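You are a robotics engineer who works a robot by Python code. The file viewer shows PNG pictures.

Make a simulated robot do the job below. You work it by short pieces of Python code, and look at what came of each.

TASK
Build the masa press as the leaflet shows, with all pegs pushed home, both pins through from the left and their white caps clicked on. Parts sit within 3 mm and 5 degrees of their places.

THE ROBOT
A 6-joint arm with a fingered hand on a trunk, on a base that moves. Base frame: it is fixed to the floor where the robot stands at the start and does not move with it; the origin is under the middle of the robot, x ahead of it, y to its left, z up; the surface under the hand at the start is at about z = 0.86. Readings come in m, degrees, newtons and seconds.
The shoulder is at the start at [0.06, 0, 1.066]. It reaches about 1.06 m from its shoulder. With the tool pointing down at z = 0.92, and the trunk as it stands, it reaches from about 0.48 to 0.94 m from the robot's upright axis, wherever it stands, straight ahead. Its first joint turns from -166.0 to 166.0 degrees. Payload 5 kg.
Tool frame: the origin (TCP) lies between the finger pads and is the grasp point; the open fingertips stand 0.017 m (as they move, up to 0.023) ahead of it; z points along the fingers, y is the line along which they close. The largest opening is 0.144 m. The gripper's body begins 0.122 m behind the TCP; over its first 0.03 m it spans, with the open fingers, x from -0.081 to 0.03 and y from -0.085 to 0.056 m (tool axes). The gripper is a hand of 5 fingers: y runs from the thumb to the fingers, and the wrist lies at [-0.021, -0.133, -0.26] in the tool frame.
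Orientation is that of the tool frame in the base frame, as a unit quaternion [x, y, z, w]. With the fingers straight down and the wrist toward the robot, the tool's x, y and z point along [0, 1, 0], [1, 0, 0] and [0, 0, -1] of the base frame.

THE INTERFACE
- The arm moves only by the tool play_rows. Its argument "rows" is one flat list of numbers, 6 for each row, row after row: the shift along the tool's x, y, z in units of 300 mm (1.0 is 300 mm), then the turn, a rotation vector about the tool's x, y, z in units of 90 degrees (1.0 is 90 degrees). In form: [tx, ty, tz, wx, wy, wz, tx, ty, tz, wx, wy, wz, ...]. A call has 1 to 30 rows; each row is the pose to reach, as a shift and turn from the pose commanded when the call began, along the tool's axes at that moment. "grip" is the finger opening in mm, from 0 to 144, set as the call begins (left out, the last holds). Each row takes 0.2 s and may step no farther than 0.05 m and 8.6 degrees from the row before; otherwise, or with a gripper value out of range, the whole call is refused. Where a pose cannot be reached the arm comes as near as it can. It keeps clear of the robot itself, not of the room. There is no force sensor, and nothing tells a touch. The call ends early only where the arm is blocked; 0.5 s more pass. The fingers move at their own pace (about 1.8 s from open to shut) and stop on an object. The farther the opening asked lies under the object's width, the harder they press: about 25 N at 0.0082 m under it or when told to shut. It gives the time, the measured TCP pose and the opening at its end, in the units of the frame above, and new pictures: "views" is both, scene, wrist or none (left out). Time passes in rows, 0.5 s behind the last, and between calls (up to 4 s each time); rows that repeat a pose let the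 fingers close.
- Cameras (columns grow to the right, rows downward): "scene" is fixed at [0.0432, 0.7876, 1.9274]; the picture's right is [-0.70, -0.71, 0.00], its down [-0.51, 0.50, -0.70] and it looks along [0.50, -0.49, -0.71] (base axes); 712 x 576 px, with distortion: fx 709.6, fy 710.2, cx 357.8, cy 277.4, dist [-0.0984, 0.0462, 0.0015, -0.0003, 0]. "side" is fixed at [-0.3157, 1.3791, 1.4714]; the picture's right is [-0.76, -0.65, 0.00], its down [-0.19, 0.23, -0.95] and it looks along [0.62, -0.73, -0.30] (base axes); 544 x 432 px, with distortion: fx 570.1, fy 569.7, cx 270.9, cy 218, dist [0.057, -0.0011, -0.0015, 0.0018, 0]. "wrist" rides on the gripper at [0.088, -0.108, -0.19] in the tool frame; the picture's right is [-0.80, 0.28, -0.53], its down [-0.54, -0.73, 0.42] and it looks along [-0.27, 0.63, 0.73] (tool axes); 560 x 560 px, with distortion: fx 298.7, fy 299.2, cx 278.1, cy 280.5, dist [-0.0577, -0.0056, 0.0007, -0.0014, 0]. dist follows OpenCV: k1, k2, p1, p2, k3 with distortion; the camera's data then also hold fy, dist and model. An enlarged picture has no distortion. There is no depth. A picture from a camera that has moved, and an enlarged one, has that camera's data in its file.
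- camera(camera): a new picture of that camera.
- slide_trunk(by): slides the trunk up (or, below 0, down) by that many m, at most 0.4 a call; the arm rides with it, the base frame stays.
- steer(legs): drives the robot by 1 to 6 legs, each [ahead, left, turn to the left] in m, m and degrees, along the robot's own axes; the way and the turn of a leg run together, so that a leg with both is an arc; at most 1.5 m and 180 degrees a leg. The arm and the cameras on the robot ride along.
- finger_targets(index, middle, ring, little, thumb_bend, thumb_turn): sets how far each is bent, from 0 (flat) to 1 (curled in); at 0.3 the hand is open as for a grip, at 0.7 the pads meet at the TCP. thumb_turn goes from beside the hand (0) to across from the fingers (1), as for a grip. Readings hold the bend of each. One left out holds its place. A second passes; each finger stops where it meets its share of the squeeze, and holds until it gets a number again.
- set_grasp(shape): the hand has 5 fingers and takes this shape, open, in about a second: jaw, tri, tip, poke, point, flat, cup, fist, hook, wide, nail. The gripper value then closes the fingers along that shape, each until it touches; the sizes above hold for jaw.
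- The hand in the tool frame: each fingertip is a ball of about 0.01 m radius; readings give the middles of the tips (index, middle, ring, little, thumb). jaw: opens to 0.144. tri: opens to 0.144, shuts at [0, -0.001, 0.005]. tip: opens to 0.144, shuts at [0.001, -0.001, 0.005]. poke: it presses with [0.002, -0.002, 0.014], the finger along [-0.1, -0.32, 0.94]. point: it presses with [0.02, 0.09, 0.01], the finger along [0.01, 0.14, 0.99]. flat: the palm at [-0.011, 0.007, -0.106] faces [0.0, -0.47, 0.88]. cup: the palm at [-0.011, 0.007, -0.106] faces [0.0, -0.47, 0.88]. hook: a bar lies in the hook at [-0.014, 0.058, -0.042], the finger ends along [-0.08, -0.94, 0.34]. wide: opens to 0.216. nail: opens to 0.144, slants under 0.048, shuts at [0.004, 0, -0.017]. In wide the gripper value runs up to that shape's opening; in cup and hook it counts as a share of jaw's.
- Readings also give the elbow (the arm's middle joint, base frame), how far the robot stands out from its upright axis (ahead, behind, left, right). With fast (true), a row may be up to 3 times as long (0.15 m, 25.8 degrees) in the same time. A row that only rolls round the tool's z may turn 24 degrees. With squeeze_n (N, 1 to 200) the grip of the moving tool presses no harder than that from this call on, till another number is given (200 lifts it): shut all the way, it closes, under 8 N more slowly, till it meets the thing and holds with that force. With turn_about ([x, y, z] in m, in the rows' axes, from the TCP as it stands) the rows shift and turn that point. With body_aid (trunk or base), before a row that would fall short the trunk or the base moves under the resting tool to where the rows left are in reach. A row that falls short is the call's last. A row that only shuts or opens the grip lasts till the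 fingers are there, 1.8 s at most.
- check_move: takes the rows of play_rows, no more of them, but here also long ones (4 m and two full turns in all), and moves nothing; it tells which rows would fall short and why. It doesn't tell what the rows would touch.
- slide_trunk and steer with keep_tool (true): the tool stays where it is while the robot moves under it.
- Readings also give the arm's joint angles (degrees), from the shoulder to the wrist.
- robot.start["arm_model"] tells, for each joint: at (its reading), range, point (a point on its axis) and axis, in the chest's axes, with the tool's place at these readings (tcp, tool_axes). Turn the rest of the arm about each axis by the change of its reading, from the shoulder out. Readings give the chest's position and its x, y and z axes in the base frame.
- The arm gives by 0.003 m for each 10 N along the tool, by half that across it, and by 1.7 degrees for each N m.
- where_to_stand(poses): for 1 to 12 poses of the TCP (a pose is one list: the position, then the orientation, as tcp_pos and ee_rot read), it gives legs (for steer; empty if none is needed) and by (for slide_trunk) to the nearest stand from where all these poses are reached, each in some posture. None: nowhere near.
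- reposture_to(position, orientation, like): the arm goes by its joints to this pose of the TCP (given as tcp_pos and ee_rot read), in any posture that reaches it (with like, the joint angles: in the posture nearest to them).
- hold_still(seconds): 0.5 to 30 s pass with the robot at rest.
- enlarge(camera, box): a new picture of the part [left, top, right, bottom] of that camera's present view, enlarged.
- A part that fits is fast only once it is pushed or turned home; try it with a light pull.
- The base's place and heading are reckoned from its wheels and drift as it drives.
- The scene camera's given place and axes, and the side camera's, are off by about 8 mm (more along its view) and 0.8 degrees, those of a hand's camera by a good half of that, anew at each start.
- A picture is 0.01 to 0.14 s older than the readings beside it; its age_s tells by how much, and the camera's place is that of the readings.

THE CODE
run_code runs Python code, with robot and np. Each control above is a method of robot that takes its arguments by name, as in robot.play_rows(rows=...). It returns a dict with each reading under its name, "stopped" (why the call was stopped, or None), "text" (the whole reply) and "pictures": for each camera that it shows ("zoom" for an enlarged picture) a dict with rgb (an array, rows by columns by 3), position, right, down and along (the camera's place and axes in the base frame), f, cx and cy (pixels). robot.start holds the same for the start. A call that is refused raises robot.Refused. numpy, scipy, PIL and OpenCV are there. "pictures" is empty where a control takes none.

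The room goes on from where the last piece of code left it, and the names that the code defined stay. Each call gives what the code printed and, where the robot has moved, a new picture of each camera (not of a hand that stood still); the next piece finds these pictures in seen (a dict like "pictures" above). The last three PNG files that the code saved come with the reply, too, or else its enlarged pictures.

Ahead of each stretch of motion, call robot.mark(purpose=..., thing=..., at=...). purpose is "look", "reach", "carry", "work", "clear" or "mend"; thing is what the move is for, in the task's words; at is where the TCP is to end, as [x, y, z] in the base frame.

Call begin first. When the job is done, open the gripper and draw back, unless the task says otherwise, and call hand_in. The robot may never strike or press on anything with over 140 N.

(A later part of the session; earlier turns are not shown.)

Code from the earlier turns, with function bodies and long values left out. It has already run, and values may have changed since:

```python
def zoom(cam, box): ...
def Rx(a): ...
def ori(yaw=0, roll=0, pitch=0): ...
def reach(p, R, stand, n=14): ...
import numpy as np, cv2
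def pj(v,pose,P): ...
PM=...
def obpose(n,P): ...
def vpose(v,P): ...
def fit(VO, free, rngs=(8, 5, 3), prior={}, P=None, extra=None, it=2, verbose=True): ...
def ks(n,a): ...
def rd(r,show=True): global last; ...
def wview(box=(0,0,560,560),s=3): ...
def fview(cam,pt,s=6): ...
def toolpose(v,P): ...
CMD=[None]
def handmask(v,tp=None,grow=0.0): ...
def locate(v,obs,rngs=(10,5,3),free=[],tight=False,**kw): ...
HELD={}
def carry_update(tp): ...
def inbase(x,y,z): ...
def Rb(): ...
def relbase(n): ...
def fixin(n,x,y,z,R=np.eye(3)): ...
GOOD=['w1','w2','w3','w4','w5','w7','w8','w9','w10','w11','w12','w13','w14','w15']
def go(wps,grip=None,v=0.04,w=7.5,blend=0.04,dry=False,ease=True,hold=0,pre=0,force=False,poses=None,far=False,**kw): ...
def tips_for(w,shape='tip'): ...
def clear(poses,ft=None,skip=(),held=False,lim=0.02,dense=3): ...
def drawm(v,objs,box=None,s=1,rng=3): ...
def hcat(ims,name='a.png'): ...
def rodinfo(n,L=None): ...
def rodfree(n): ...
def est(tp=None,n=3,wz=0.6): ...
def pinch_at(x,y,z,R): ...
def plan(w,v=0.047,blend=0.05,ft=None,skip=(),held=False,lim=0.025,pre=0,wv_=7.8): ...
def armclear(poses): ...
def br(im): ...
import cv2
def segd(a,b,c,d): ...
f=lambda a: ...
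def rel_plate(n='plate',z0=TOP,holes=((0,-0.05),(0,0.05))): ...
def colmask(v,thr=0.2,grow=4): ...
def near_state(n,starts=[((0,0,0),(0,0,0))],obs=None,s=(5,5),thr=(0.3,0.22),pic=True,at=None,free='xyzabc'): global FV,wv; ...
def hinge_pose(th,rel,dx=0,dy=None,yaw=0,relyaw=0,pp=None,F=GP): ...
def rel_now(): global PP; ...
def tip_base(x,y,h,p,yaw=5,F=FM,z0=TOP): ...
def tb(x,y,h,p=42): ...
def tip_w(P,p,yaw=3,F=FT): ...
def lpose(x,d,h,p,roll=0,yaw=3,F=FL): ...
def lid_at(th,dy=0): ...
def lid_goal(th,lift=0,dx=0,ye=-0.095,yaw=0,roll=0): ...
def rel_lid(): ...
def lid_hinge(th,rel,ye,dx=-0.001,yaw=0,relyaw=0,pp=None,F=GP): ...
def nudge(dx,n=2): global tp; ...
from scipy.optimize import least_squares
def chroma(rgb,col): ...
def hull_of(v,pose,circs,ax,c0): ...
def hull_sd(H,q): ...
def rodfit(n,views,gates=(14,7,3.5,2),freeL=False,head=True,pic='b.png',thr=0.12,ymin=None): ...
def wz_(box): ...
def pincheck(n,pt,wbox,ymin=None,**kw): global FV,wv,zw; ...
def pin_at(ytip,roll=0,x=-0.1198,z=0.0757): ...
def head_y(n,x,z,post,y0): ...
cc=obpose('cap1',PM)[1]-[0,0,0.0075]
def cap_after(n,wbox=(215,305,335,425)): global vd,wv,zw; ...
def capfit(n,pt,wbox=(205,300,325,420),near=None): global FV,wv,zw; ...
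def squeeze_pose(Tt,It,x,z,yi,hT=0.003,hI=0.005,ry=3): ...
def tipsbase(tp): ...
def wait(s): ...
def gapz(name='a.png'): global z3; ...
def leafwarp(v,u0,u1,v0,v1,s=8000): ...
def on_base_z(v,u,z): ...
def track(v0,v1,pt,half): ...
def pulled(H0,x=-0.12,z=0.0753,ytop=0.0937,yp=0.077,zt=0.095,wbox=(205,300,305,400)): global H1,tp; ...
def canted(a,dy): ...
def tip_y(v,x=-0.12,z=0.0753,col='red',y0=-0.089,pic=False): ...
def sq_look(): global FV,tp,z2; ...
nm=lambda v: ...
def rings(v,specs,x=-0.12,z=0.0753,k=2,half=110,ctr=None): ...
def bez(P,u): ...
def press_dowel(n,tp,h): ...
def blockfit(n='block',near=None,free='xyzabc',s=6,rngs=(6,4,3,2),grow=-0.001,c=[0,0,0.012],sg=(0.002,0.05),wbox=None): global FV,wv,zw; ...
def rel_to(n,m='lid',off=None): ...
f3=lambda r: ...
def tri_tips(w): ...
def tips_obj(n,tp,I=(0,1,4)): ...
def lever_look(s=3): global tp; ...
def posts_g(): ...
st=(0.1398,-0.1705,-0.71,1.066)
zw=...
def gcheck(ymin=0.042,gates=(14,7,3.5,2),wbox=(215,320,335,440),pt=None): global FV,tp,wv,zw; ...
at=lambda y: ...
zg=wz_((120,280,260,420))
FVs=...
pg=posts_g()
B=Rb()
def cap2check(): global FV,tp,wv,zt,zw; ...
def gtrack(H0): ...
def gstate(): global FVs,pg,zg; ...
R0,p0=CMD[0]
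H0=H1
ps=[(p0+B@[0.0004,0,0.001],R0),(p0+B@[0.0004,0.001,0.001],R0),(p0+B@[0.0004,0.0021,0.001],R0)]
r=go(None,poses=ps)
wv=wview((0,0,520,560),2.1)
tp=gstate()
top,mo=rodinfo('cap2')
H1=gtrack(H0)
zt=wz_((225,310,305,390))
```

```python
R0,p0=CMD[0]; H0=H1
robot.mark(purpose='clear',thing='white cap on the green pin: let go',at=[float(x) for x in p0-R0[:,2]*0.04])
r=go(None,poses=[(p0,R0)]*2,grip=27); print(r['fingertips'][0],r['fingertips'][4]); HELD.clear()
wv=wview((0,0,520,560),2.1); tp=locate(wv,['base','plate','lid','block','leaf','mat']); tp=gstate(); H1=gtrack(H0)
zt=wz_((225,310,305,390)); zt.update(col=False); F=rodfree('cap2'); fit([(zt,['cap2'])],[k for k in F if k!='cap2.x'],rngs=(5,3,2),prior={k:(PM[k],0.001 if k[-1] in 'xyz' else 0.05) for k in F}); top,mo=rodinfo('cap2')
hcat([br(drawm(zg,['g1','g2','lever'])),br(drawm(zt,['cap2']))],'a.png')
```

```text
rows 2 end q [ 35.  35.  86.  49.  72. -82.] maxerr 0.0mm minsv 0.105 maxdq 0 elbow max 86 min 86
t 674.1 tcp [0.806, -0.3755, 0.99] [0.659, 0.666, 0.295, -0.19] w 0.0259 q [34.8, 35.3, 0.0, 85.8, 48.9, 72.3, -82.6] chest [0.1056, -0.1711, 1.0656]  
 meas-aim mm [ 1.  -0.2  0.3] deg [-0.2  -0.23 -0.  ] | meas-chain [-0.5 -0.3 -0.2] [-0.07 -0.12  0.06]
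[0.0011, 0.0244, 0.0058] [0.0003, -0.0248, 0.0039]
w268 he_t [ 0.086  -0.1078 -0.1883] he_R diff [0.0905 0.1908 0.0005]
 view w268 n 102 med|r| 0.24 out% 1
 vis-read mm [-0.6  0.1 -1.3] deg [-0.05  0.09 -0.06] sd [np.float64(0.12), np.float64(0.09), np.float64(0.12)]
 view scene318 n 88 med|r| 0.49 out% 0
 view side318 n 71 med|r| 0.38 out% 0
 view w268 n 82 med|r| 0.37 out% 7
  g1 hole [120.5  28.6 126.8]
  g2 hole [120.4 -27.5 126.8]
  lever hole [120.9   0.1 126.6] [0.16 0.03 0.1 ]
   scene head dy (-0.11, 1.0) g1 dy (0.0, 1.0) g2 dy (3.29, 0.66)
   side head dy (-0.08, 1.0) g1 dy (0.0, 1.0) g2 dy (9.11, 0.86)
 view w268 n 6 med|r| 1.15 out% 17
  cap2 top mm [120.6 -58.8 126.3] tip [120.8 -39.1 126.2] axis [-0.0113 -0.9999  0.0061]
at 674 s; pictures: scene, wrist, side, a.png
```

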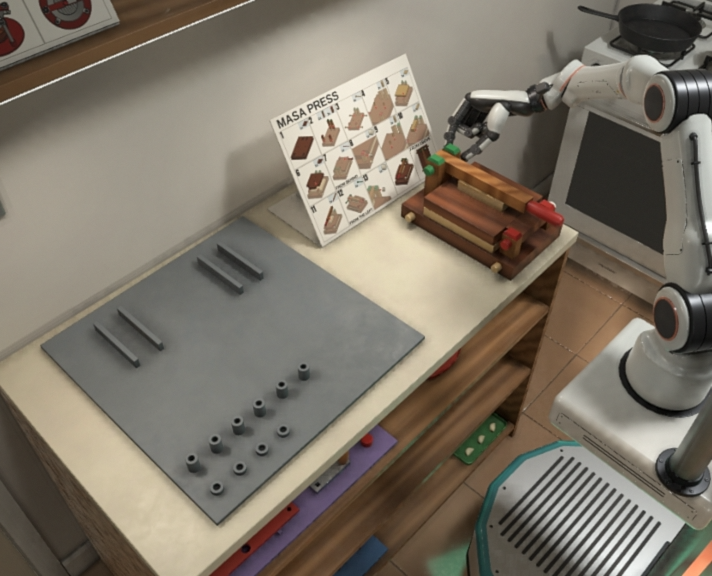

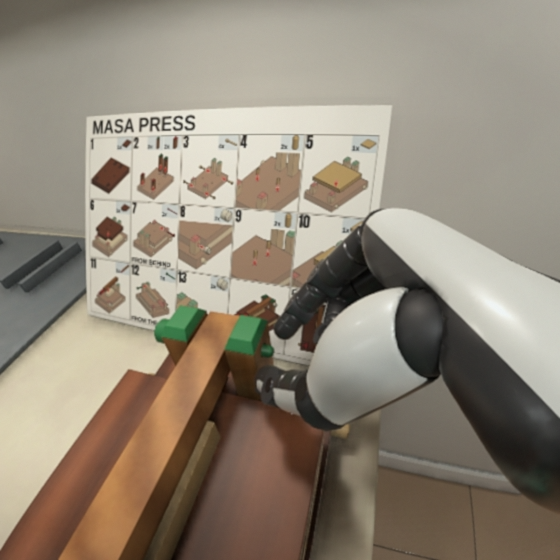

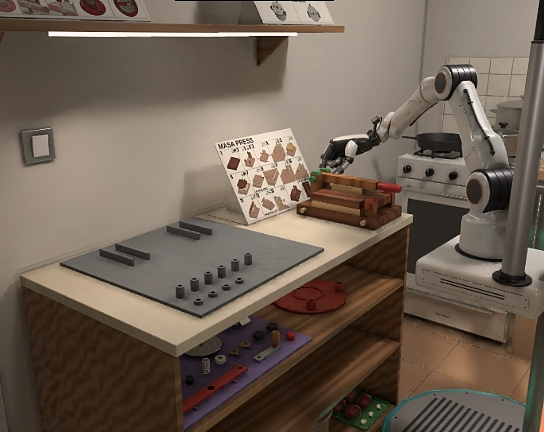

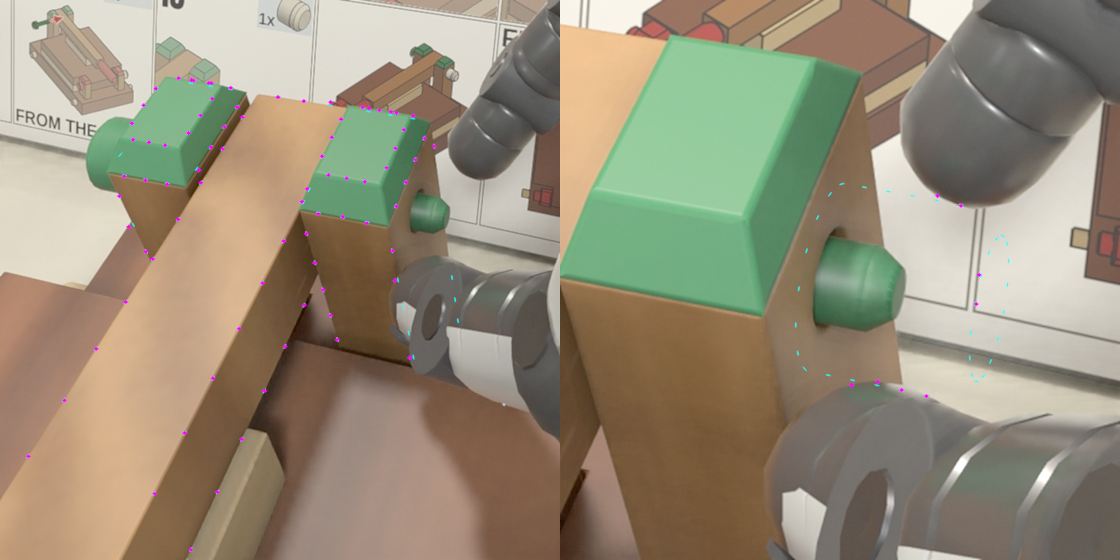

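```python
for cam,boxes in (('scene',[(420,130,600,280),(520,180,712,400)]),('side',[(300,150,480,300),(330,280,544,432)])):
    hcat([br(zoom(cam,b)['rgb']) for b in boxes],cam+'_s.png')
hcat([br(zoom('wrist',b)['rgb']) for b in [(220,340,420,560),(340,380,560,560)]],'w_s.png')
```

```text
at 674 s; pictures: scene_s.png, side_s.png, w_s.png
```

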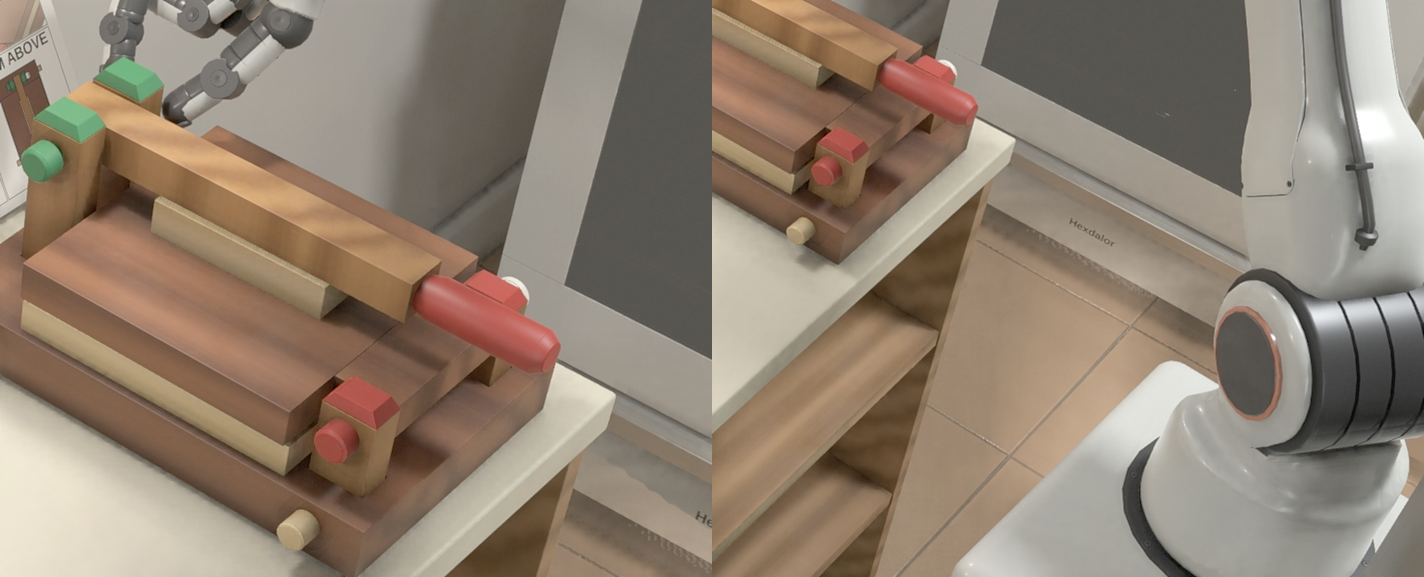

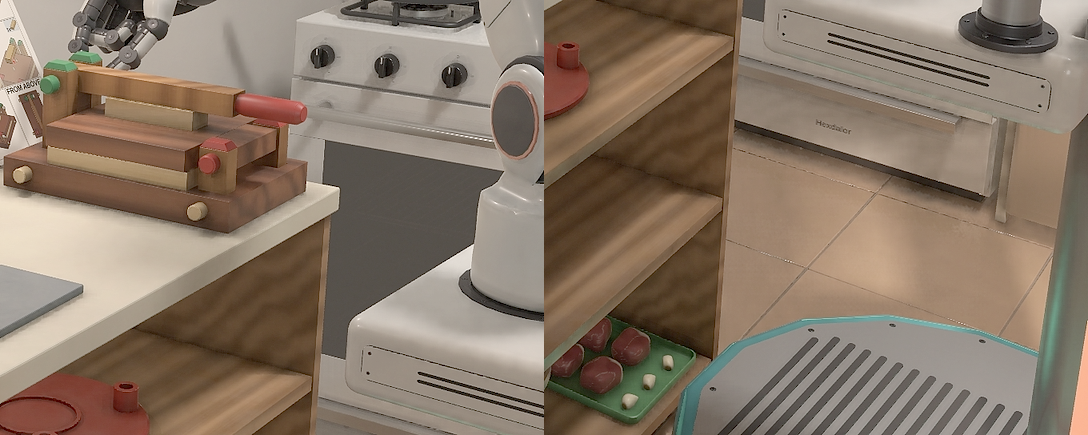

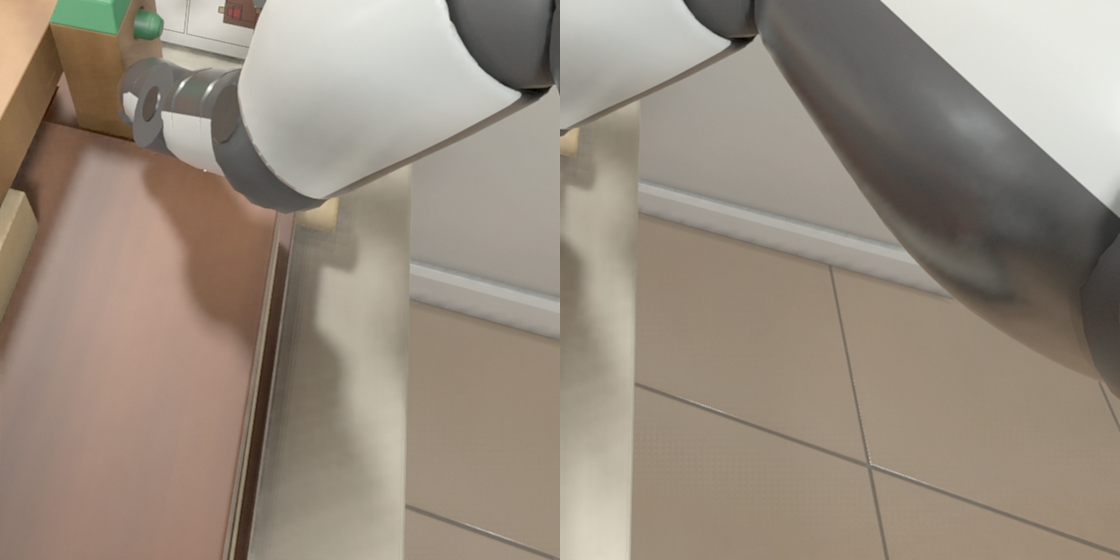

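```python
R0,p0=CMD[0]; PM['cap2.z']=0.3
w=[(p0-R0[:,2]*0.045+[0,0,0.0],R0),(np.array([0.815,-0.43,1.06]),ori(-25,18)),(np.array([0.80,-0.45,1.07]),ori(-60,8))]
ps=plan(w,v=0.04,blend=0.025,lim=0.03); print(armclear(ps))
robot.mark(purpose='mend',thing='white cap that fell off the green pin: find it',at=[float(x) for x in ps[-1][0]])
r=go(None,poses=ps)
wv=wview((0,0,520,560),2.1); hcat([br(wv['rgb'])],'a.png')
```

```text
n 12 maxstep 28.0 7.7 | rows 12 end q [ 21.  12.  94. -38.  50.  42.] maxerr 0.0mm minsv 0.082 maxdq 18 elbow max 95 min 83
  [(11.8, 'g2', 'indextip', 0), (14.5, 'gpin', 'thumbtip', 0)]
{}
rows 12 end q [ 21.  12.  94. -38.  50.  42.] maxerr 0.0mm minsv 0.082 maxdq 18 elbow max 95 min 83
t 677.5 tcp [0.7495, -0.4814, 1.0734] [0.97, 0.233, 0.067, -0.017] w 0.0259 q [20.6, 12.4, 0.0, 93.4, -38.4, 49.8, 42.1] chest [0.1054, -0.1707, 1.0656]  
 meas-aim mm [ 0.6  0.3 -0.7] deg [0.06 0.13 0.04] | meas-chain [-0.8  0.  -1.1] [0.21 0.07 0.01]
w269 he_t [ 0.0878 -0.1075 -0.1892] he_R diff [-0.0682  0.1012 -0.0246]
at 678 s; pictures: scene, wrist, side, a.png
```

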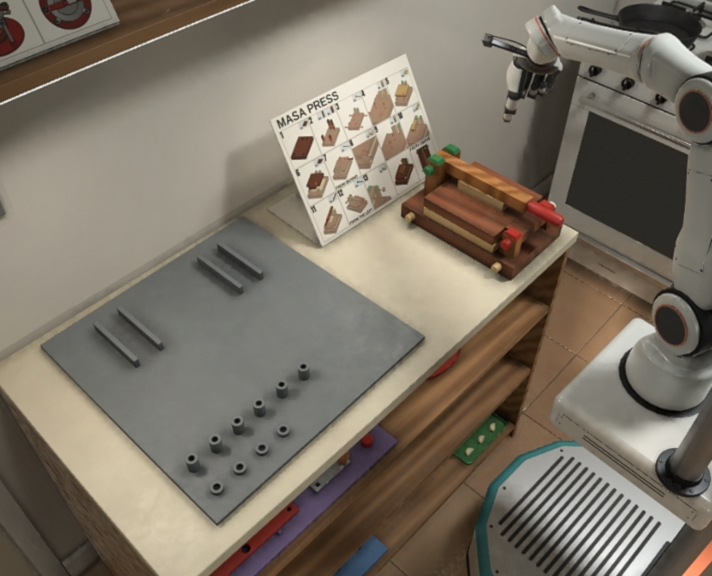

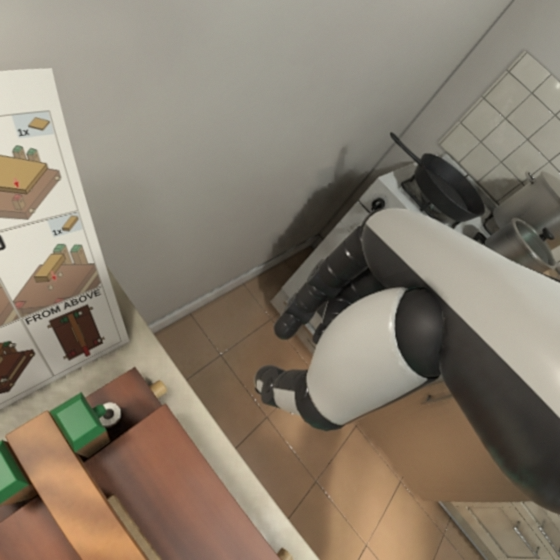

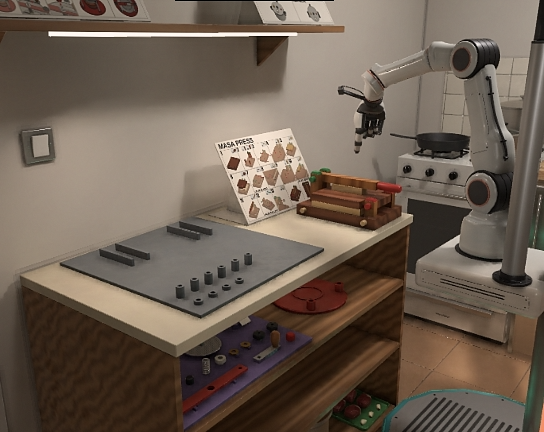

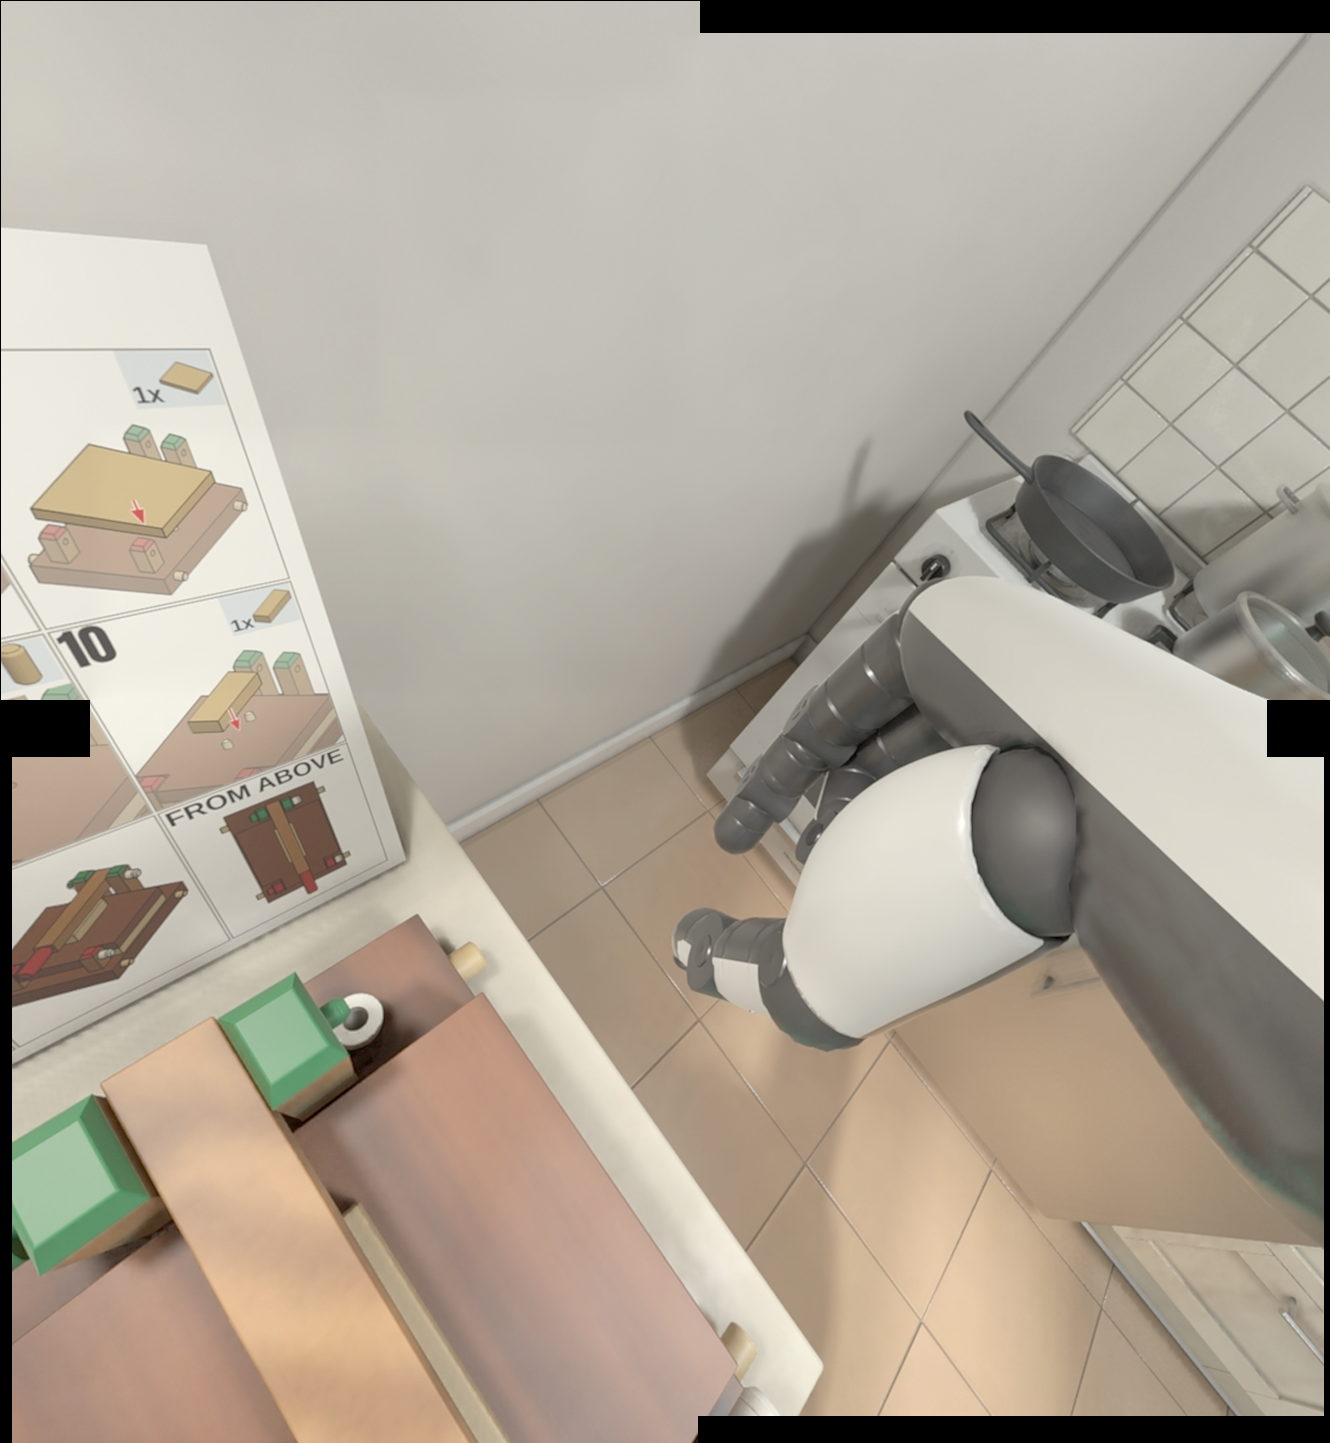

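```python
obs=['base','plate','lid','block','leaf','lever','g1','g2','peg1','peg2','peg3','peg4']
tp=locate(wv,obs); GOOD.append(wv['id']); B=Rb()
zc=wz_((70,370,160,460)); zc.update(col=False)
fit([(wv,obs),(zc,obs)],ks(wv['id'],'xyzabc'),rngs=(4,3,2)); tp=toolpose(wv,PM)
im=br(zc['rgb']); hcat([im,br(drawm(zc,obs))],'a.png')
```

```text
view w269 n 206 med|r| 0.78 out% 8
 vis-read mm [-1.  -0.5 -0.5] deg [ 0.04  0.12 -0.08] sd [np.float64(0.08), np.float64(0.07), np.float64(0.1)]
 view w269 n 126 med|r| 1.01 out% 10
at 678 s; pictures: a.png
```

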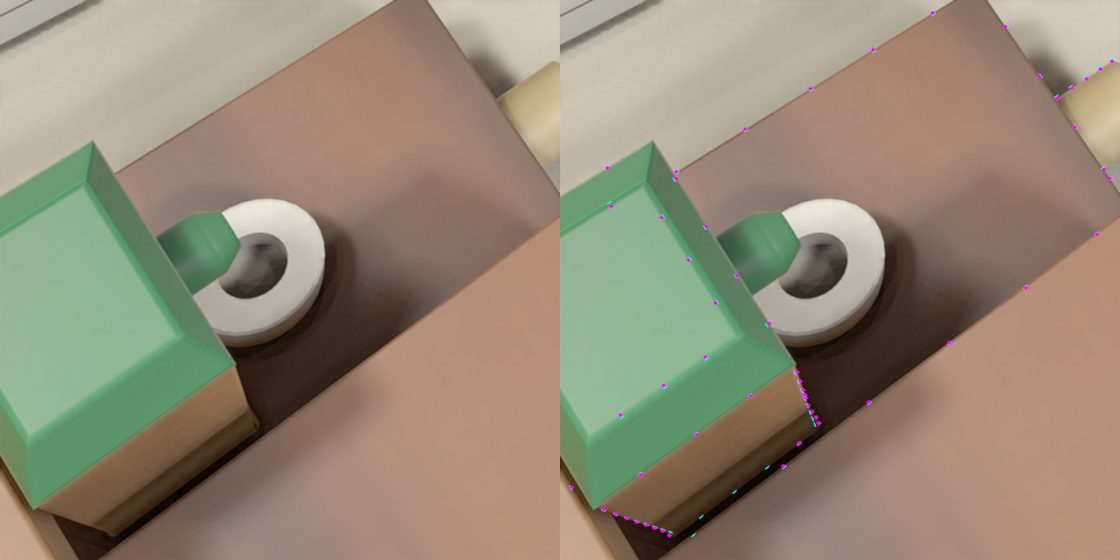

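```python
pts=[(226,213),(250,202),(275,199),(300,207),(318,228),(324,258),(316,288),(296,315),(268,331),(240,335),(218,328)]
P=np.array([on_base_z(zc,u,0.0404+0.0196)[:2] for u in pts]); s_=least_squares(lambda x:np.linalg.norm(P-x[:2],axis=1)-x[2],[*P.mean(0),11]); print(s_.x,s_.fun.round(2))
pts=[(258,233),(276,238),(287,256),(283,277),(266,294),(244,298),(226,291),(218,282)]
P=np.array([on_base_z(zc,u,0.0404+0.0196)[:2] for u in pts]); s2=least_squares(lambda x:np.linalg.norm(P-x[:2],axis=1)-x[2],[*P.mean(0),5]); print(s2.x,s2.fun.round(2))
Rl,tl=relbase('lid'); print('lid back edge x',(tl[0]+0.095)*1000,'plate',(relbase('plate')[1]*1000).round(1))
Rf,tf=obpose('leaf',PM); print('leaf',tf,Rf.round(3)); print([ (n,(relbase(n)[1]*1000).round(1)) for n in ('peg1','peg2','peg3','peg4')])
```

```text
[123.3033 -51.0363  10.8454] [-0.03  0.11  0.16  0.1  -0.26 -0.31 -0.01  0.31  0.3   0.04 -0.42]
[123.5812 -50.7365   5.2909] [ 0.06 -0.1  -0.04  0.06  0.13 -0.11 -0.16  0.16]
lid back edge x 96.49434172650577 plate [-0.6 -1.4 41.1]
leaf [0.9258 0.0209 0.8609] [[ 0.002  0.501 -0.865]
 [-1.     0.001 -0.002]
 [-0.     0.865  0.501]]
[('peg1', array([121. , 116. ,  24.8])), ('peg2', array([-119.4,  116.2,   24.7])), ('peg3', array([ 120.2, -116.1,   25.2])), ('peg4', array([-120.1, -116.2,   25.2]))]
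at 678 s; pictures: none, as the robot has not moved
```

```python
fixin('cap2',0.1234,-0.0509,0.0404,Rx(180)); rodinfo('cap2'); fixin('gpin',0.1205,0.0593,0.1262,Rx(-90))
def mincl(poses,ft,skip=('cap2',),lim=0.03):
    c=clear(poses,ft=ft,skip=skip,lim=lim,dense=1); c=[x for x in c if not(x[1]=='base' and x[2].endswith('tip') and x[0]>0.5)]; return c[0] if c else (lim*1000,'','',0)
res=[]
for cx,cy in ((0.1234,-0.0509),(0.133,-0.051),(0.141,-0.051),(0.125,-0.075),(0.125,-0.088),(0.135,-0.07),(0.135,-0.087),(0.143,-0.075),(0.143,-0.088)):
    best=[]
    for yaw in (-15,0,10,20,30,40,55):
        for ro in (35,45,55):
          for pit in (0,-10,10):
            R_=B@ori(yaw,ro,pit); g=pinch_at(cx,cy,0.0535,R_); c=mincl([(g[0]-R_[:,2]*0.03,R_),g],tips_for(0.028)); best.append((c[0],yaw,ro,pit,c[1],c[2]))
    best.sort(reverse=True); print((cx,cy),[b for b in best if b[3]==0][:3],'\n     any pitch',best[0])
```

```text
cap2 top mm [123.4 -50.9  40.4] tip [123.4 -50.9  60. ] axis [ 0. -0. -1.]
(0.1234, -0.0509) [(-6.5, 40, 35, 0, 'g2', 'indextip'), (-8.2, 30, 45, 0, 'lid', 'thumbtip'), (-10.5, 30, 55, 0, 'leaf', 'little')] 
     any pitch (-5.8, 30, 35, -10, 'g2', 'indextip')
(0.133, -0.051) [(-2.2, 30, 35, 0, 'leaf', 'little'), (-5.5, 20, 45, 0, 'lid', 'thumb'), (-6.7, 20, 35, 0, 'lid', 'thumb')] 
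     any pitch (-2.0, 40, 35, 10, 'lid', 'thumb')
(0.141, -0.051) [(-1.3, 20, 35, 0, 'leaf', 'little'), (-3.6, 10, 35, 0, 'lid', 'thumb'), (-4.0, 10, 55, 0, 'lid', 'thumb')] 
     any pitch (0.2, 0, 35, -10, 'lid', 'thumb')
(0.125, -0.075) [(-1.6, 40, 35, 0, 'leaf', 'little'), (-3.7, 30, 45, 0, 'lid', 'thumbtip'), (-6.1, 30, 35, 0, 'lid', 'thumbtip')] 
     any pitch (-1.6, 40, 35, 0, 'leaf', 'little')
(0.125, -0.088) [(-0.6, 30, 35, 0, 'plate', 'thumbtip'), (-0.8, 30, 45, 0, 'plate', 'thumbtip'), (-0.9, 30, 55, 0, 'plate', 'thumbtip')] 
     any pitch (-0.5, 55, 35, 10, 'leaf', 'little')
(0.135, -0.07) [(0.6, 20, 55, 0, 'lid', 'thumbtip'), (-1.6, 20, 45, 0, 'lid', 'thumbtip'), (-3.2, 20, 35, 0, 'lid', 'thumb')] 
     any pitch (0.6, 20, 55, 0, 'lid', 'thumbtip')
(0.135, -0.087) [(5.6, 30, 35, 0, 'leaf', 'little'), (4.5, 20, 45, 0, 'lid', 'thumbtip'), (3.5, 20, 35, 0, 'lid', 'thumbtip')] 
     any pitch (5.6, 30, 35, 0, 'leaf', 'little')
(0.143, -0.075) [(5.0, 20, 35, 0, 'leaf', 'ring'), (2.2, 10, 55, 0, 'leaf', 'ring'), (2.0, 10, 45, 0, 'lid', 'thumbtip')] 
     any pitch (5.0, 20, 35, 0, 'leaf', 'ring')
(0.143, -0.088) [(8.9, 10, 55, 0, 'lid', 'thumbtip'), (7.4, 10, 45, 0, 'lid', 'thumbtip'), (6.0, 20, 35, 0, 'leaf', 'ring')] 
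     any pitch (9.1, 0, 55, -10, 'lid', 'thumbtip')
at 678 s; pictures: none, as the robot has not moved
```

```python
C0=np.array([0.1234,-0.0509]); ZP=0.0535
def thumb_at(x,y,z,R,w): return inbase(x,y,z)-R@np.array(tips_for(w)[4]),R
def cl2(poses,w,skip=('cap2',)):
    c=clear(poses,ft=tips_for(w),skip=skip,lim=0.03,dense=1); c=[x for x in c if not(x[1]=='base' and x[2].endswith('tip') and x[0]>0.5)]; return c[0][:3] if c else (30.,'','')
out=[]
for yaw in (25,35,45,55,65):
  for ro in (0,15,25,33):
    for pit in (0,-8):
      R_=B@ori(yaw,ro,pit)
      for w_ in (0.028,0.036,0.046):
        s=thumb_at(0.1100,-0.0700,ZP,R_,w_); c1=cl2([(s[0]-R_[:,2]*0.04,R_),(s[0]-R_[:,2]*0.02,R_),s],w_)
        if c1[0]<0: continue
        for cx in (0.138,0.142):
            e=thumb_at(cx-0.015,-0.066,ZP,R_,w_); c2=cl2([e],w_); g=pinch_at(cx,-0.052,ZP,R_); c3=cl2([g,(g[0]+[0,-0.003,0.02],R_)],0.026)
            out.append((min(c1[0],c2[0],c3[0]),yaw,ro,pit,w_,cx,c1,c2,c3))
out.sort(key=lambda t:-t[0])
for ro in (0,15,25,33):
    for o in [o for o in out if o[2]==ro][:3]: print(o)
```

```text
at 678 s; pictures: none, as the robot has not moved
```

```python
for yaw in (35,50,65,80):
  for ro in (0,20,33):
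    R_=B@ori(yaw,ro,0)
    for w_ in (0.046,):
        s=thumb_at(0.1100,-0.0700,ZP,R_,w_); print(yaw,ro,w_,[c[:3] for c in clear([(s[0]-R_[:,2]*0.04,R_),(s[0]-R_[:,2]*0.02,R_),s],ft=tips_for(w_),lim=0.006,dense=1)])
```

```text
35 0 0.046 [(-10.2, 'lid', 'thumb'), (-0.4, 'plate', 'thumbtip'), (0.9, 'base', 'thumbtip'), (2.3, 'cap2', 'thumbtip')]
35 20 0.046 [(-3.4, 'lid', 'thumb'), (1.0, 'base', 'thumbtip'), (2.0, 'cap2', 'thumbtip'), (2.1, 'plate', 'thumbtip'), (4.9, 'leaf', 'little')]
35 33 0.046 [(-7.1, 'leaf', 'little'), (0.0, 'lid', 'thumbtip'), (1.2, 'base', 'thumbtip'), (1.9, 'cap2', 'thumbtip'), (3.0, 'plate', 'thumbtip')]
50 0 0.046 [(-9.4, 'lid', 'thumb'), (-0.1, 'base', 'indextip'), (-0.1, 'plate', 'thumbtip'), (-0.0, 'g2', 'middle'), (2.3, 'cap2', 'thumbtip'), (2.5, 'lever', 'index')]
50 20 0.046 [(-1.0, 'lid', 'thumbtip'), (0.1, 'base', 'indextip'), (2.2, 'cap2', 'thumbtip'), (2.8, 'plate', 'thumbtip'), (4.0, 'g2', 'indextip'), (5.9, 'leaf', 'little')]
50 33 0.046 [(-7.0, 'leaf', 'little'), (0.4, 'base', 'indextip'), (2.2, 'cap2', 'thumbtip'), (3.0, 'lid', 'thumbtip'), (3.5, 'g2', 'indextip'), (3.8, 'plate', 'thumbtip')]
65 0 0.046 [(-17.3, 'lever', 'index'), (-10.9, 'g2', 'middle'), (-8.0, 'lid', 'thumb'), (-7.9, 'g1', 'index'), (-1.7, 'gpin', 'index'), (-0.1, 'base', 'indextip'), (0.4, 'plate', 'thumbtip'), (2.3, 'cap2', 'thumbtip')]
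65 20 0.046 [(-3.3, 'g2', 'indextip'), (0.1, 'base', 'indextip'), (1.5, 'lid', 'thumbtip'), (2.4, 'cap2', 'thumbtip'), (2.5, 'lever', 'index'), (3.5, 'plate', 'thumbtip'), (5.2, 'g1', 'index')]
65 33 0.046 [(-5.3, 'leaf', 'palm'), (-2.8, 'g2', 'indextip'), (0.4, 'base', 'indextip'), (2.5, 'cap2', 'thumbtip'), (3.6, 'plate', 'thumbtip'), (4.0, 'lid', 'thumbtip')]
80 0 0.046 [(-18.5, 'lever', 'indextip'), (-18.2, 'g2', 'middle'), (-13.1, 'gpin', 'indextip'), (-12.4, 'g1', 'index'), (-5.9, 'lid', 'thumb'), (-0.1, 'base', 'indextip'), (1.3, 'plate', 'thumbtip'), (2.3, 'cap2', 'thumbtip')]
80 20 0.046 [(-15.7, 'lever', 'index'), (-9.6, 'g1', 'index'), (-6.8, 'g2', 'middle'), (0.1, 'base', 'indextip'), (1.4, 'gpin', 'index'), (2.6, 'cap2', 'thumbtip'), (3.2, 'lid', 'thumbtip'), (3.9, 'plate', 'thumbtip')]
80 33 0.046 [(-7.0, 'g1', 'index'), (-3.9, 'lever', 'index'), (-1.2, 'g2', 'indextip'), (0.4, 'base', 'indextip'), (2.7, 'cap2', 'thumbtip'), (2.7, 'leaf', 'palm'), (3.5, 'plate', 'thumbtip'), (4.9, 'lid', 'thumbtip')]
at 678 s; pictures: none, as the robot has not moved
```

```python
for cx,cy in ((0.138,-0.051),(0.142,-0.051),(0.145,-0.052)):
    best=[]
    for yaw in (10,20,30,40,50):
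        for ro in (5,12,20,28):
          for pit in (0,-6):
            R_=B@ori(yaw,ro,pit); g=pinch_at(cx,cy,0.0525,R_); c=cl2([(g[0]-R_[:,2]*0.04,R_),(g[0]-R_[:,2]*0.02,R_),g],0.028); best.append((c[0],yaw,ro,pit,c[1],c[2]))
    best.sort(reverse=True); print((cx,cy),best[:5])
def digit_at(i,x,y,z,R,w): return inbase(x,y,z)-R@np.array(tips_for(w)[i]),R
out=[]
for i in (0,4):
  for w_ in (0.06,0.10,0.138):
    for yaw in range(-120,121,20):
      for ro in (-30,-15,0,15,30):
        for pit in (-30,-15,0,15,30):
            R_=B@ori(yaw,ro,pit); s=digit_at(i,0.1095,-0.0705,0.053,R_,w_); c1=clear([s],ft=tips_for(w_),skip=('cap2','plate','base'),lim=0.02,dense=1); m=c1[0][0] if c1 else 20
            if m<1: continue
            e=digit_at(i,0.122,-0.056,0.053,R_,w_); c=clear([(s[0]+[0,0,0.03],R_),s,e],ft=tips_for(w_),skip=('cap2','plate'),lim=0.02,dense=1); c=[x for x in c if not(x[1]=='base' and x[0]>0)]
            out.append((c[0][0] if c else 20,c[1][0] if len(c)>1 else 20,i,w_,yaw,ro,pit,[x[:3] for x in c[:3]]))
out.sort(key=lambda t:-(t[0]+0.1*min(t[1],10)))
for o in out[:14]: print(o,f3(reach(digit_at(o[2],0.11,-0.07,0.053,B@ori(*o[4:7]),o[3])[0],B@ori(*o[4:7]),st)))
```

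```text
(0.138, -0.051) [(-0.0, 40, 12, 0, 'base', 'indextip'), (-0.1, 40, 20, 0, 'base', 'indextip'), (-0.2, 50, 12, 0, 'base', 'indextip'), (-0.2, 50, 5, 0, 'base', 'indextip'), (-0.5, 30, 20, 0, 'lid', 'thumb')]
(0.142, -0.051) [(5.4, 40, 12, 0, 'lid', 'thumb'), (4.2, 30, 12, -6, 'leaf', 'little'), (3.4, 30, 5, -6, 'lid', 'thumb'), (3.2, 20, 20, -6, 'leaf', 'little'), (3.0, 30, 20, 0, 'leaf', 'little')]
(0.145, -0.052) [(10.1, 50, 5, 0, 'lid', 'thumb'), (6.2, 30, 5, -6, 'lid', 'thumb'), (5.4, 40, 5, 0, 'lid', 'thumb'), (5.4, 40, 5, -6, 'leaf', 'little'), (5.4, 20, 12, -6, 'lid', 'thumb')]
(3.1, 4.7, 4, 0.138, -40, 30, -15, [(3.1, 'lid', 'thumbtip'), (4.7, 'table', 'indextip'), (5.3, 'g2', 'thumbtip')]) ([29, 42, 78, 28, 45, -24], 0.0, 0.081)
(3.0, 5.6, 4, 0.138, -60, 15, -15, [(3.0, 'lid', 'thumbtip'), (5.6, 'g2', 'thumbtip'), (10.8, 'peg3', 'thumbtip')]) ([23, 37, 81, -12, 41, 28], 0.0, 0.092)
(2.9, 6.3, 4, 0.138, -80, 0, 0, [(2.9, 'lid', 'thumbtip'), (6.3, 'g2', 'thumbtip'), (10.7, 'peg3', 'thumbtip')]) ([12, 37, 81, -60, 63, 72], 0.0, 0.092)
(2.9, 6.2, 4, 0.138, -60, 0, 0, [(2.9, 'lid', 'thumbtip'), (6.2, 'g2', 'thumbtip'), (10.7, 'peg3', 'thumbtip')]) ([13, 35, 84, -52, 47, 58], 0.0, 0.083)
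(2.8, 5.9, 4, 0.138, -40, 15, 0, [(2.8, 'lid', 'thumbtip'), (5.9, 'g2', 'thumbtip'), (10.8, 'peg3', 'thumbtip')]) ([21, 32, 91, 1, 21, 10], 0.0, 0.047)
(2.8, 5.8, 4, 0.1, -80, 0, -15, [(2.8, 'lid', 'thumbtip'), (5.8, 'g2', 'thumbtip'), (10.7, 'peg3', 'thumbtip')]) ([16, 40, 74, -41, 67, 54], 0.0, 0.088)
(2.8, 5.8, 4, 0.138, -80, 0, -15, [(2.8, 'lid', 'thumbtip'), (5.8, 'g2', 'thumbtip'), (10.7, 'peg3', 'thumbtip')]) ([17, 42, 72, -41, 67, 52], 0.0, 0.085)
(2.7, 6.5, 0, 0.138, 120, 15, 0, [(2.7, 'lid', 'indextip'), (6.5, 'g2', 'indextip'), (11.6, 'gpin', 'index')]) ([21, 75, 16, -26, 143, -167], 0.174, 0.011)
(2.7, 6.1, 0, 0.138, 120, 0, 15, [(2.7, 'lid', 'indextip'), (6.1, 'g2', 'indextip'), (11.7, 'peg3', 'indextip')]) ([27, 77, 18, -14, 147, -168], 0.197, 0.008)
(2.9, 3.8, 4, 0.138, -40, 0, 0, [(2.9, 'lid', 'thumbtip'), (3.8, 'g2', 'thumbtip'), (8.7, 'gpin', 'thumb')]) ([15, 34, 85, -36, 33, 34], 0.0, 0.068)
(2.6, 6.4, 0, 0.138, 100, 15, 0, [(2.6, 'lid', 'indextip'), (6.4, 'g2', 'indextip'), (11.7, 'peg3', 'indextip')]) ([26, 79, 8, -28, 149, -166], 0.107, 0.013)
(2.7, 5.4, 4, 0.138, -80, 0, -30, [(2.7, 'lid', 'thumbtip'), (5.4, 'g2', 'thumbtip'), (10.9, 'peg3', 'thumbtip')]) ([22, 50, 60, -28, 78, 35], 0.0, 0.073)
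(2.8, 4.4, 4, 0.138, -60, 15, -30, [(2.8, 'lid', 'thumbtip'), (4.4, 'table', 'indextip'), (5.3, 'g2', 'thumbtip')]) ([26, 48, 64, -6, 63, 10], 0.0, 0.08)
(2.8, 4.3, 0, 0.06, 60, 15, 15, [(2.8, 'lid', 'indextip'), (4.3, 'g2', 'index'), (4.9, 'gpin', 'index')]) ([35, 63, 45, 11, 115, -135], 0.0, 0.059)
at 678 s; pictures: none, as the robot has not moved
```

```python
CMD[0]=est(tp); R0,p0=CMD[0]; B=Rb(); Rn_=B@ori(-78,-3,0)
s=digit_at(4,0.112,-0.076,0.085,Rn_,0.138)
w=[(s[0]+[0,0,0.07],Rn_),s]
ps=plan(w,v=0.04,ft=tips_for(0.138),blend=0.02,lim=0.02); print(armclear(ps))
robot.mark(purpose='mend',thing='white cap: nudge it out from beside the green post',at=[float(x) for x in digit_at(4,0.122,-0.055,0.053,Rn_,0.138)[0]])
r=go(None,poses=ps,grip=138,squeeze_n=200)
OBM=['base','plate','lid','block','leaf','lever','g1','g2','peg1','peg2','peg3','peg4','r1','r2']
def mlook(box):
    global wv,zw,tp
    wv=wview((0,0,520,560),2.1); tp=locate(wv,OBM); GOOD.append(wv['id']); zw=wz_(box); zw.update(col=False)
    fit([(wv,OBM),(zw,OBM)],ks(wv['id'],'xyzabc'),rngs=(4,3,2)); tp=toolpose(wv,PM)
    print(' index, thumb',[(B.T@(tp[1]+tp[0]@np.array(last['fingertips'][i])-inbase(0,0,0))*1000).round(1).tolist() for i in (0,4)]); return tp
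tp=mlook((150,400,310,560)); hcat([br(drawm(zw,OBM+['cap2']))],'a.png')
```

```text
est-vis mm [0.4 0.1 0.4] deg [-0.04 -0.04  0.02]
n 6 maxstep 32.0 7.2 | rows 6 end q [ 12.  36.  76. -60.  69.  62.] maxerr 0.0mm minsv 0.086 maxdq 11 elbow max 91 min 72
  [(5.3, 'lid', 'thumbtip', 5), (16.2, 'plate', 'thumbtip', 5), (18.2, 'cap2', 'thumbtip', 5), (20.0, 'gpin', 'thumbtip', 3)]
{}
rows 6 end q [ 12.  36.  76. -60.  69.  62.] maxerr 0.0mm minsv 0.086 maxdq 11 elbow max 91 min 72
t 679.2 tcp [0.8116, -0.4743, 0.9477] [0.995, 0.096, -0.025, 0.005] w 0.1346 q [11.9, 36.3, 0.0, 75.8, -59.7, 69.0, 62.4] chest [0.1059, -0.1706, 1.0656]  
 meas-aim mm [ 0.1 -0.2 -0.1] deg [-0.25 -0.15 -0.02] | meas-chain [-1.2 -0.2 -1.4] [-0.1  -0.03 -0.11]
w270 he_t [ 0.0876 -0.1073 -0.1899] he_R diff [ 0.1701  0.1407 -0.0936]
 view w270 n 111 med|r| 0.62 out% 11
 vis-read mm [-1.2 -1.  -0.9] deg [ 0.15  0.1  -0.05] sd [np.float64(0.06), np.float64(0.03), np.float64(0.13)]
 view w270 n 71 med|r| 0.81 out% 11
 index, thumb [[143.6, -232.2, 83.1], [110.5, -76.7, 84.9]]
at 679 s; pictures: scene, wrist, side, a.png
```

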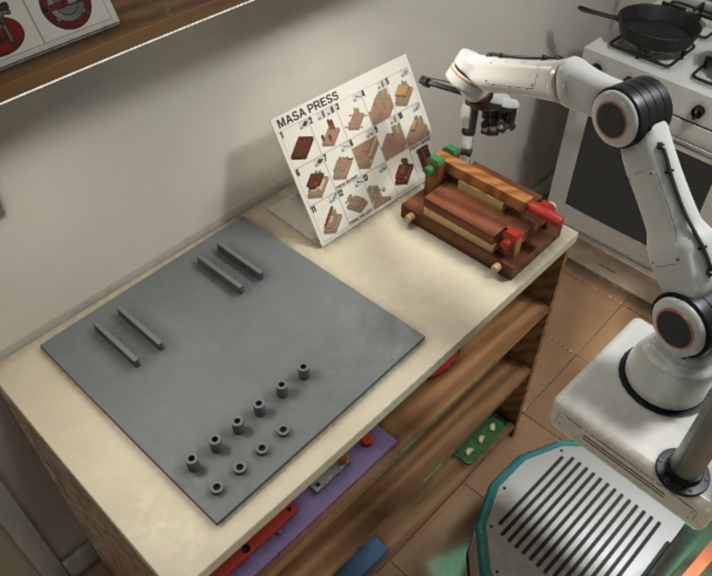

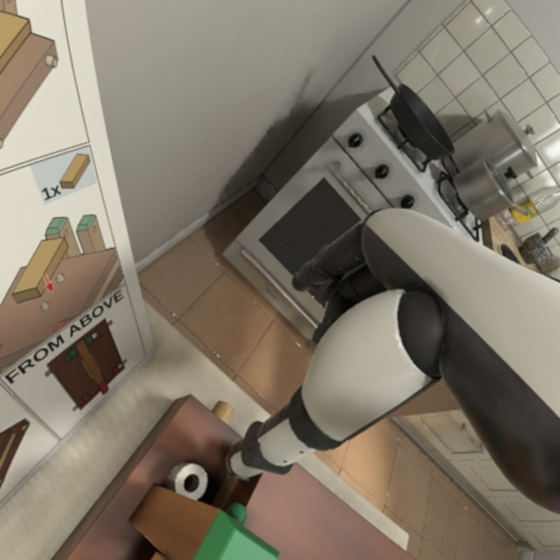

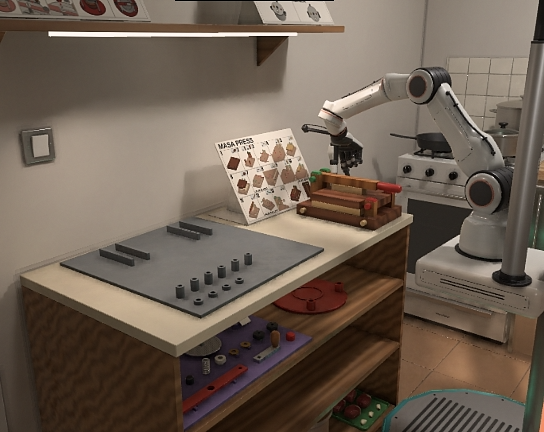

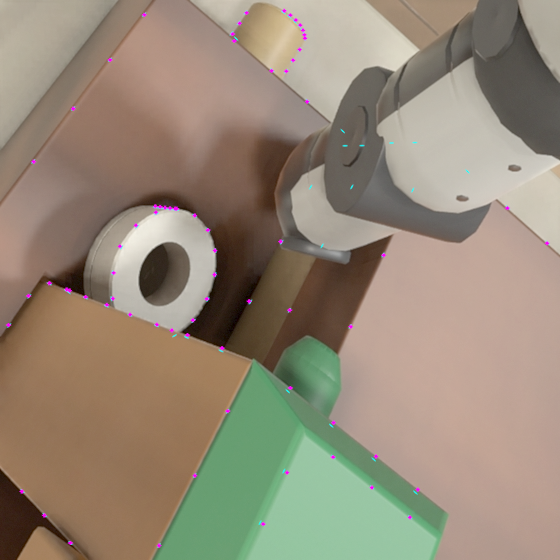

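```python
CMD[0]=est(tp); R0,p0=CMD[0]; TH=np.array(last['fingertips'][4])
th=lambda x,y,z:(inbase(x,y,z)-R0@TH,R0)
ps=[th(0.1125,-0.078,0.078),th(0.1125,-0.078,0.066),th(0.112,-0.077,0.057),th(0.1115,-0.075,0.0545),th(0.112,-0.072,0.0545),th(0.114,-0.069,0.0545)]
r=go(None,poses=ps)
tp=mlook((150,400,310,560))
def cap_on_ledge(v,x0=None):
    global cc
    g=cv2.GaussianBlur(v['rgb'].astype(np.float32).mean(2),(0,0),1.0); pose=vpose(v,PM); th_=np.linspace(0,2*np.pi,48,endpoint=False); c0=np.array([PM['cap2.x'],PM['cap2.y']]) if x0 is None else np.array(x0)
    def sc(c):
        o=0
        for r,s in ((0.0109,1),(0.0053,-1)):
            f=lambda rr:pj(v,pose,np.array([inbase(c[0]+rr*np.cos(a),c[1]+rr*np.sin(a),0.060) for a in th_]))[0].astype(np.float32)
            a,b=f(r-0.0005),f(r+0.0005); G_=lambda X:cv2.remap(g,X[:,:1].copy(),X[:,1:].copy(),cv2.INTER_LINEAR)[:,0]; o+=s*np.clip(G_(a)-G_(b),-40,40).mean()
        return o
    for st_,n in ((0.001,10),(0.00025,4)):
        c0=max(((sc(c0+[i*st_,j*st_]),i,j) for i in range(-n,n+1) for j in range(-min(n,6),min(n,6)+1)))[1:]*np.array([st_,st_])+c0
    fixin('cap2',c0[0],c0[1],0.0404,Rx(180)); print(' cap at',(c0*1000).round(1),round(sc(c0),1)); im=br(v['rgb']).copy()
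    for r in (0.0109,0.0053):
        for q in pj(v,pose,np.array([inbase(c0[0]+r*np.cos(a),c0[1]+r*np.sin(a),0.060) for a in th_]))[0]: cv2.circle(im,tuple(np.int32(q*16)),14,(0,255,255),-1,cv2.LINE_AA,4)
    hcat([im],'a.png')
cap_on_ledge(zw,(0.128,-0.051))
```

```text
est-vis mm [0.6 0.3 0.6] deg [-0.02 -0.01  0.03]
rows 6 end q [ 11.  38.  77. -60.  67.  66.] maxerr 0.0mm minsv 0.089 maxdq 1 elbow max 78 min 76
t 680.6 tcp [0.8143, -0.4659, 0.9182] [0.995, 0.097, -0.025, 0.005] w 0.1347 q [11.1, 38.1, 0.0, 77.4, -60.3, 66.5, 66.5] chest [0.106, -0.1706, 1.0656]  
 meas-aim mm [0.2 1.7 1.9] deg [-0.17 -0.08  0.11] | meas-chain [-1.7  0.6 -0.1] [-0.09 -0.02  0.  ]
w271 he_t [ 0.0872 -0.1063 -0.1896] he_R diff [0.1501 0.2008 0.1028]
 view w271 n 102 med|r| 0.75 out% 5
 vis-read mm [-1.1 -1.8 -1.7] deg [-0.01 -0.09 -0.09] sd [np.float64(0.06), np.float64(0.04), np.float64(0.12)]
 view w271 n 56 med|r| 0.42 out% 4
 index, thumb [[146.4, -224.6, 53.2], [113.1, -69.1, 54.3]]
 cap at [125.8 -50.5] 67.0
at 681 s; pictures: scene, wrist, side, a.png
```

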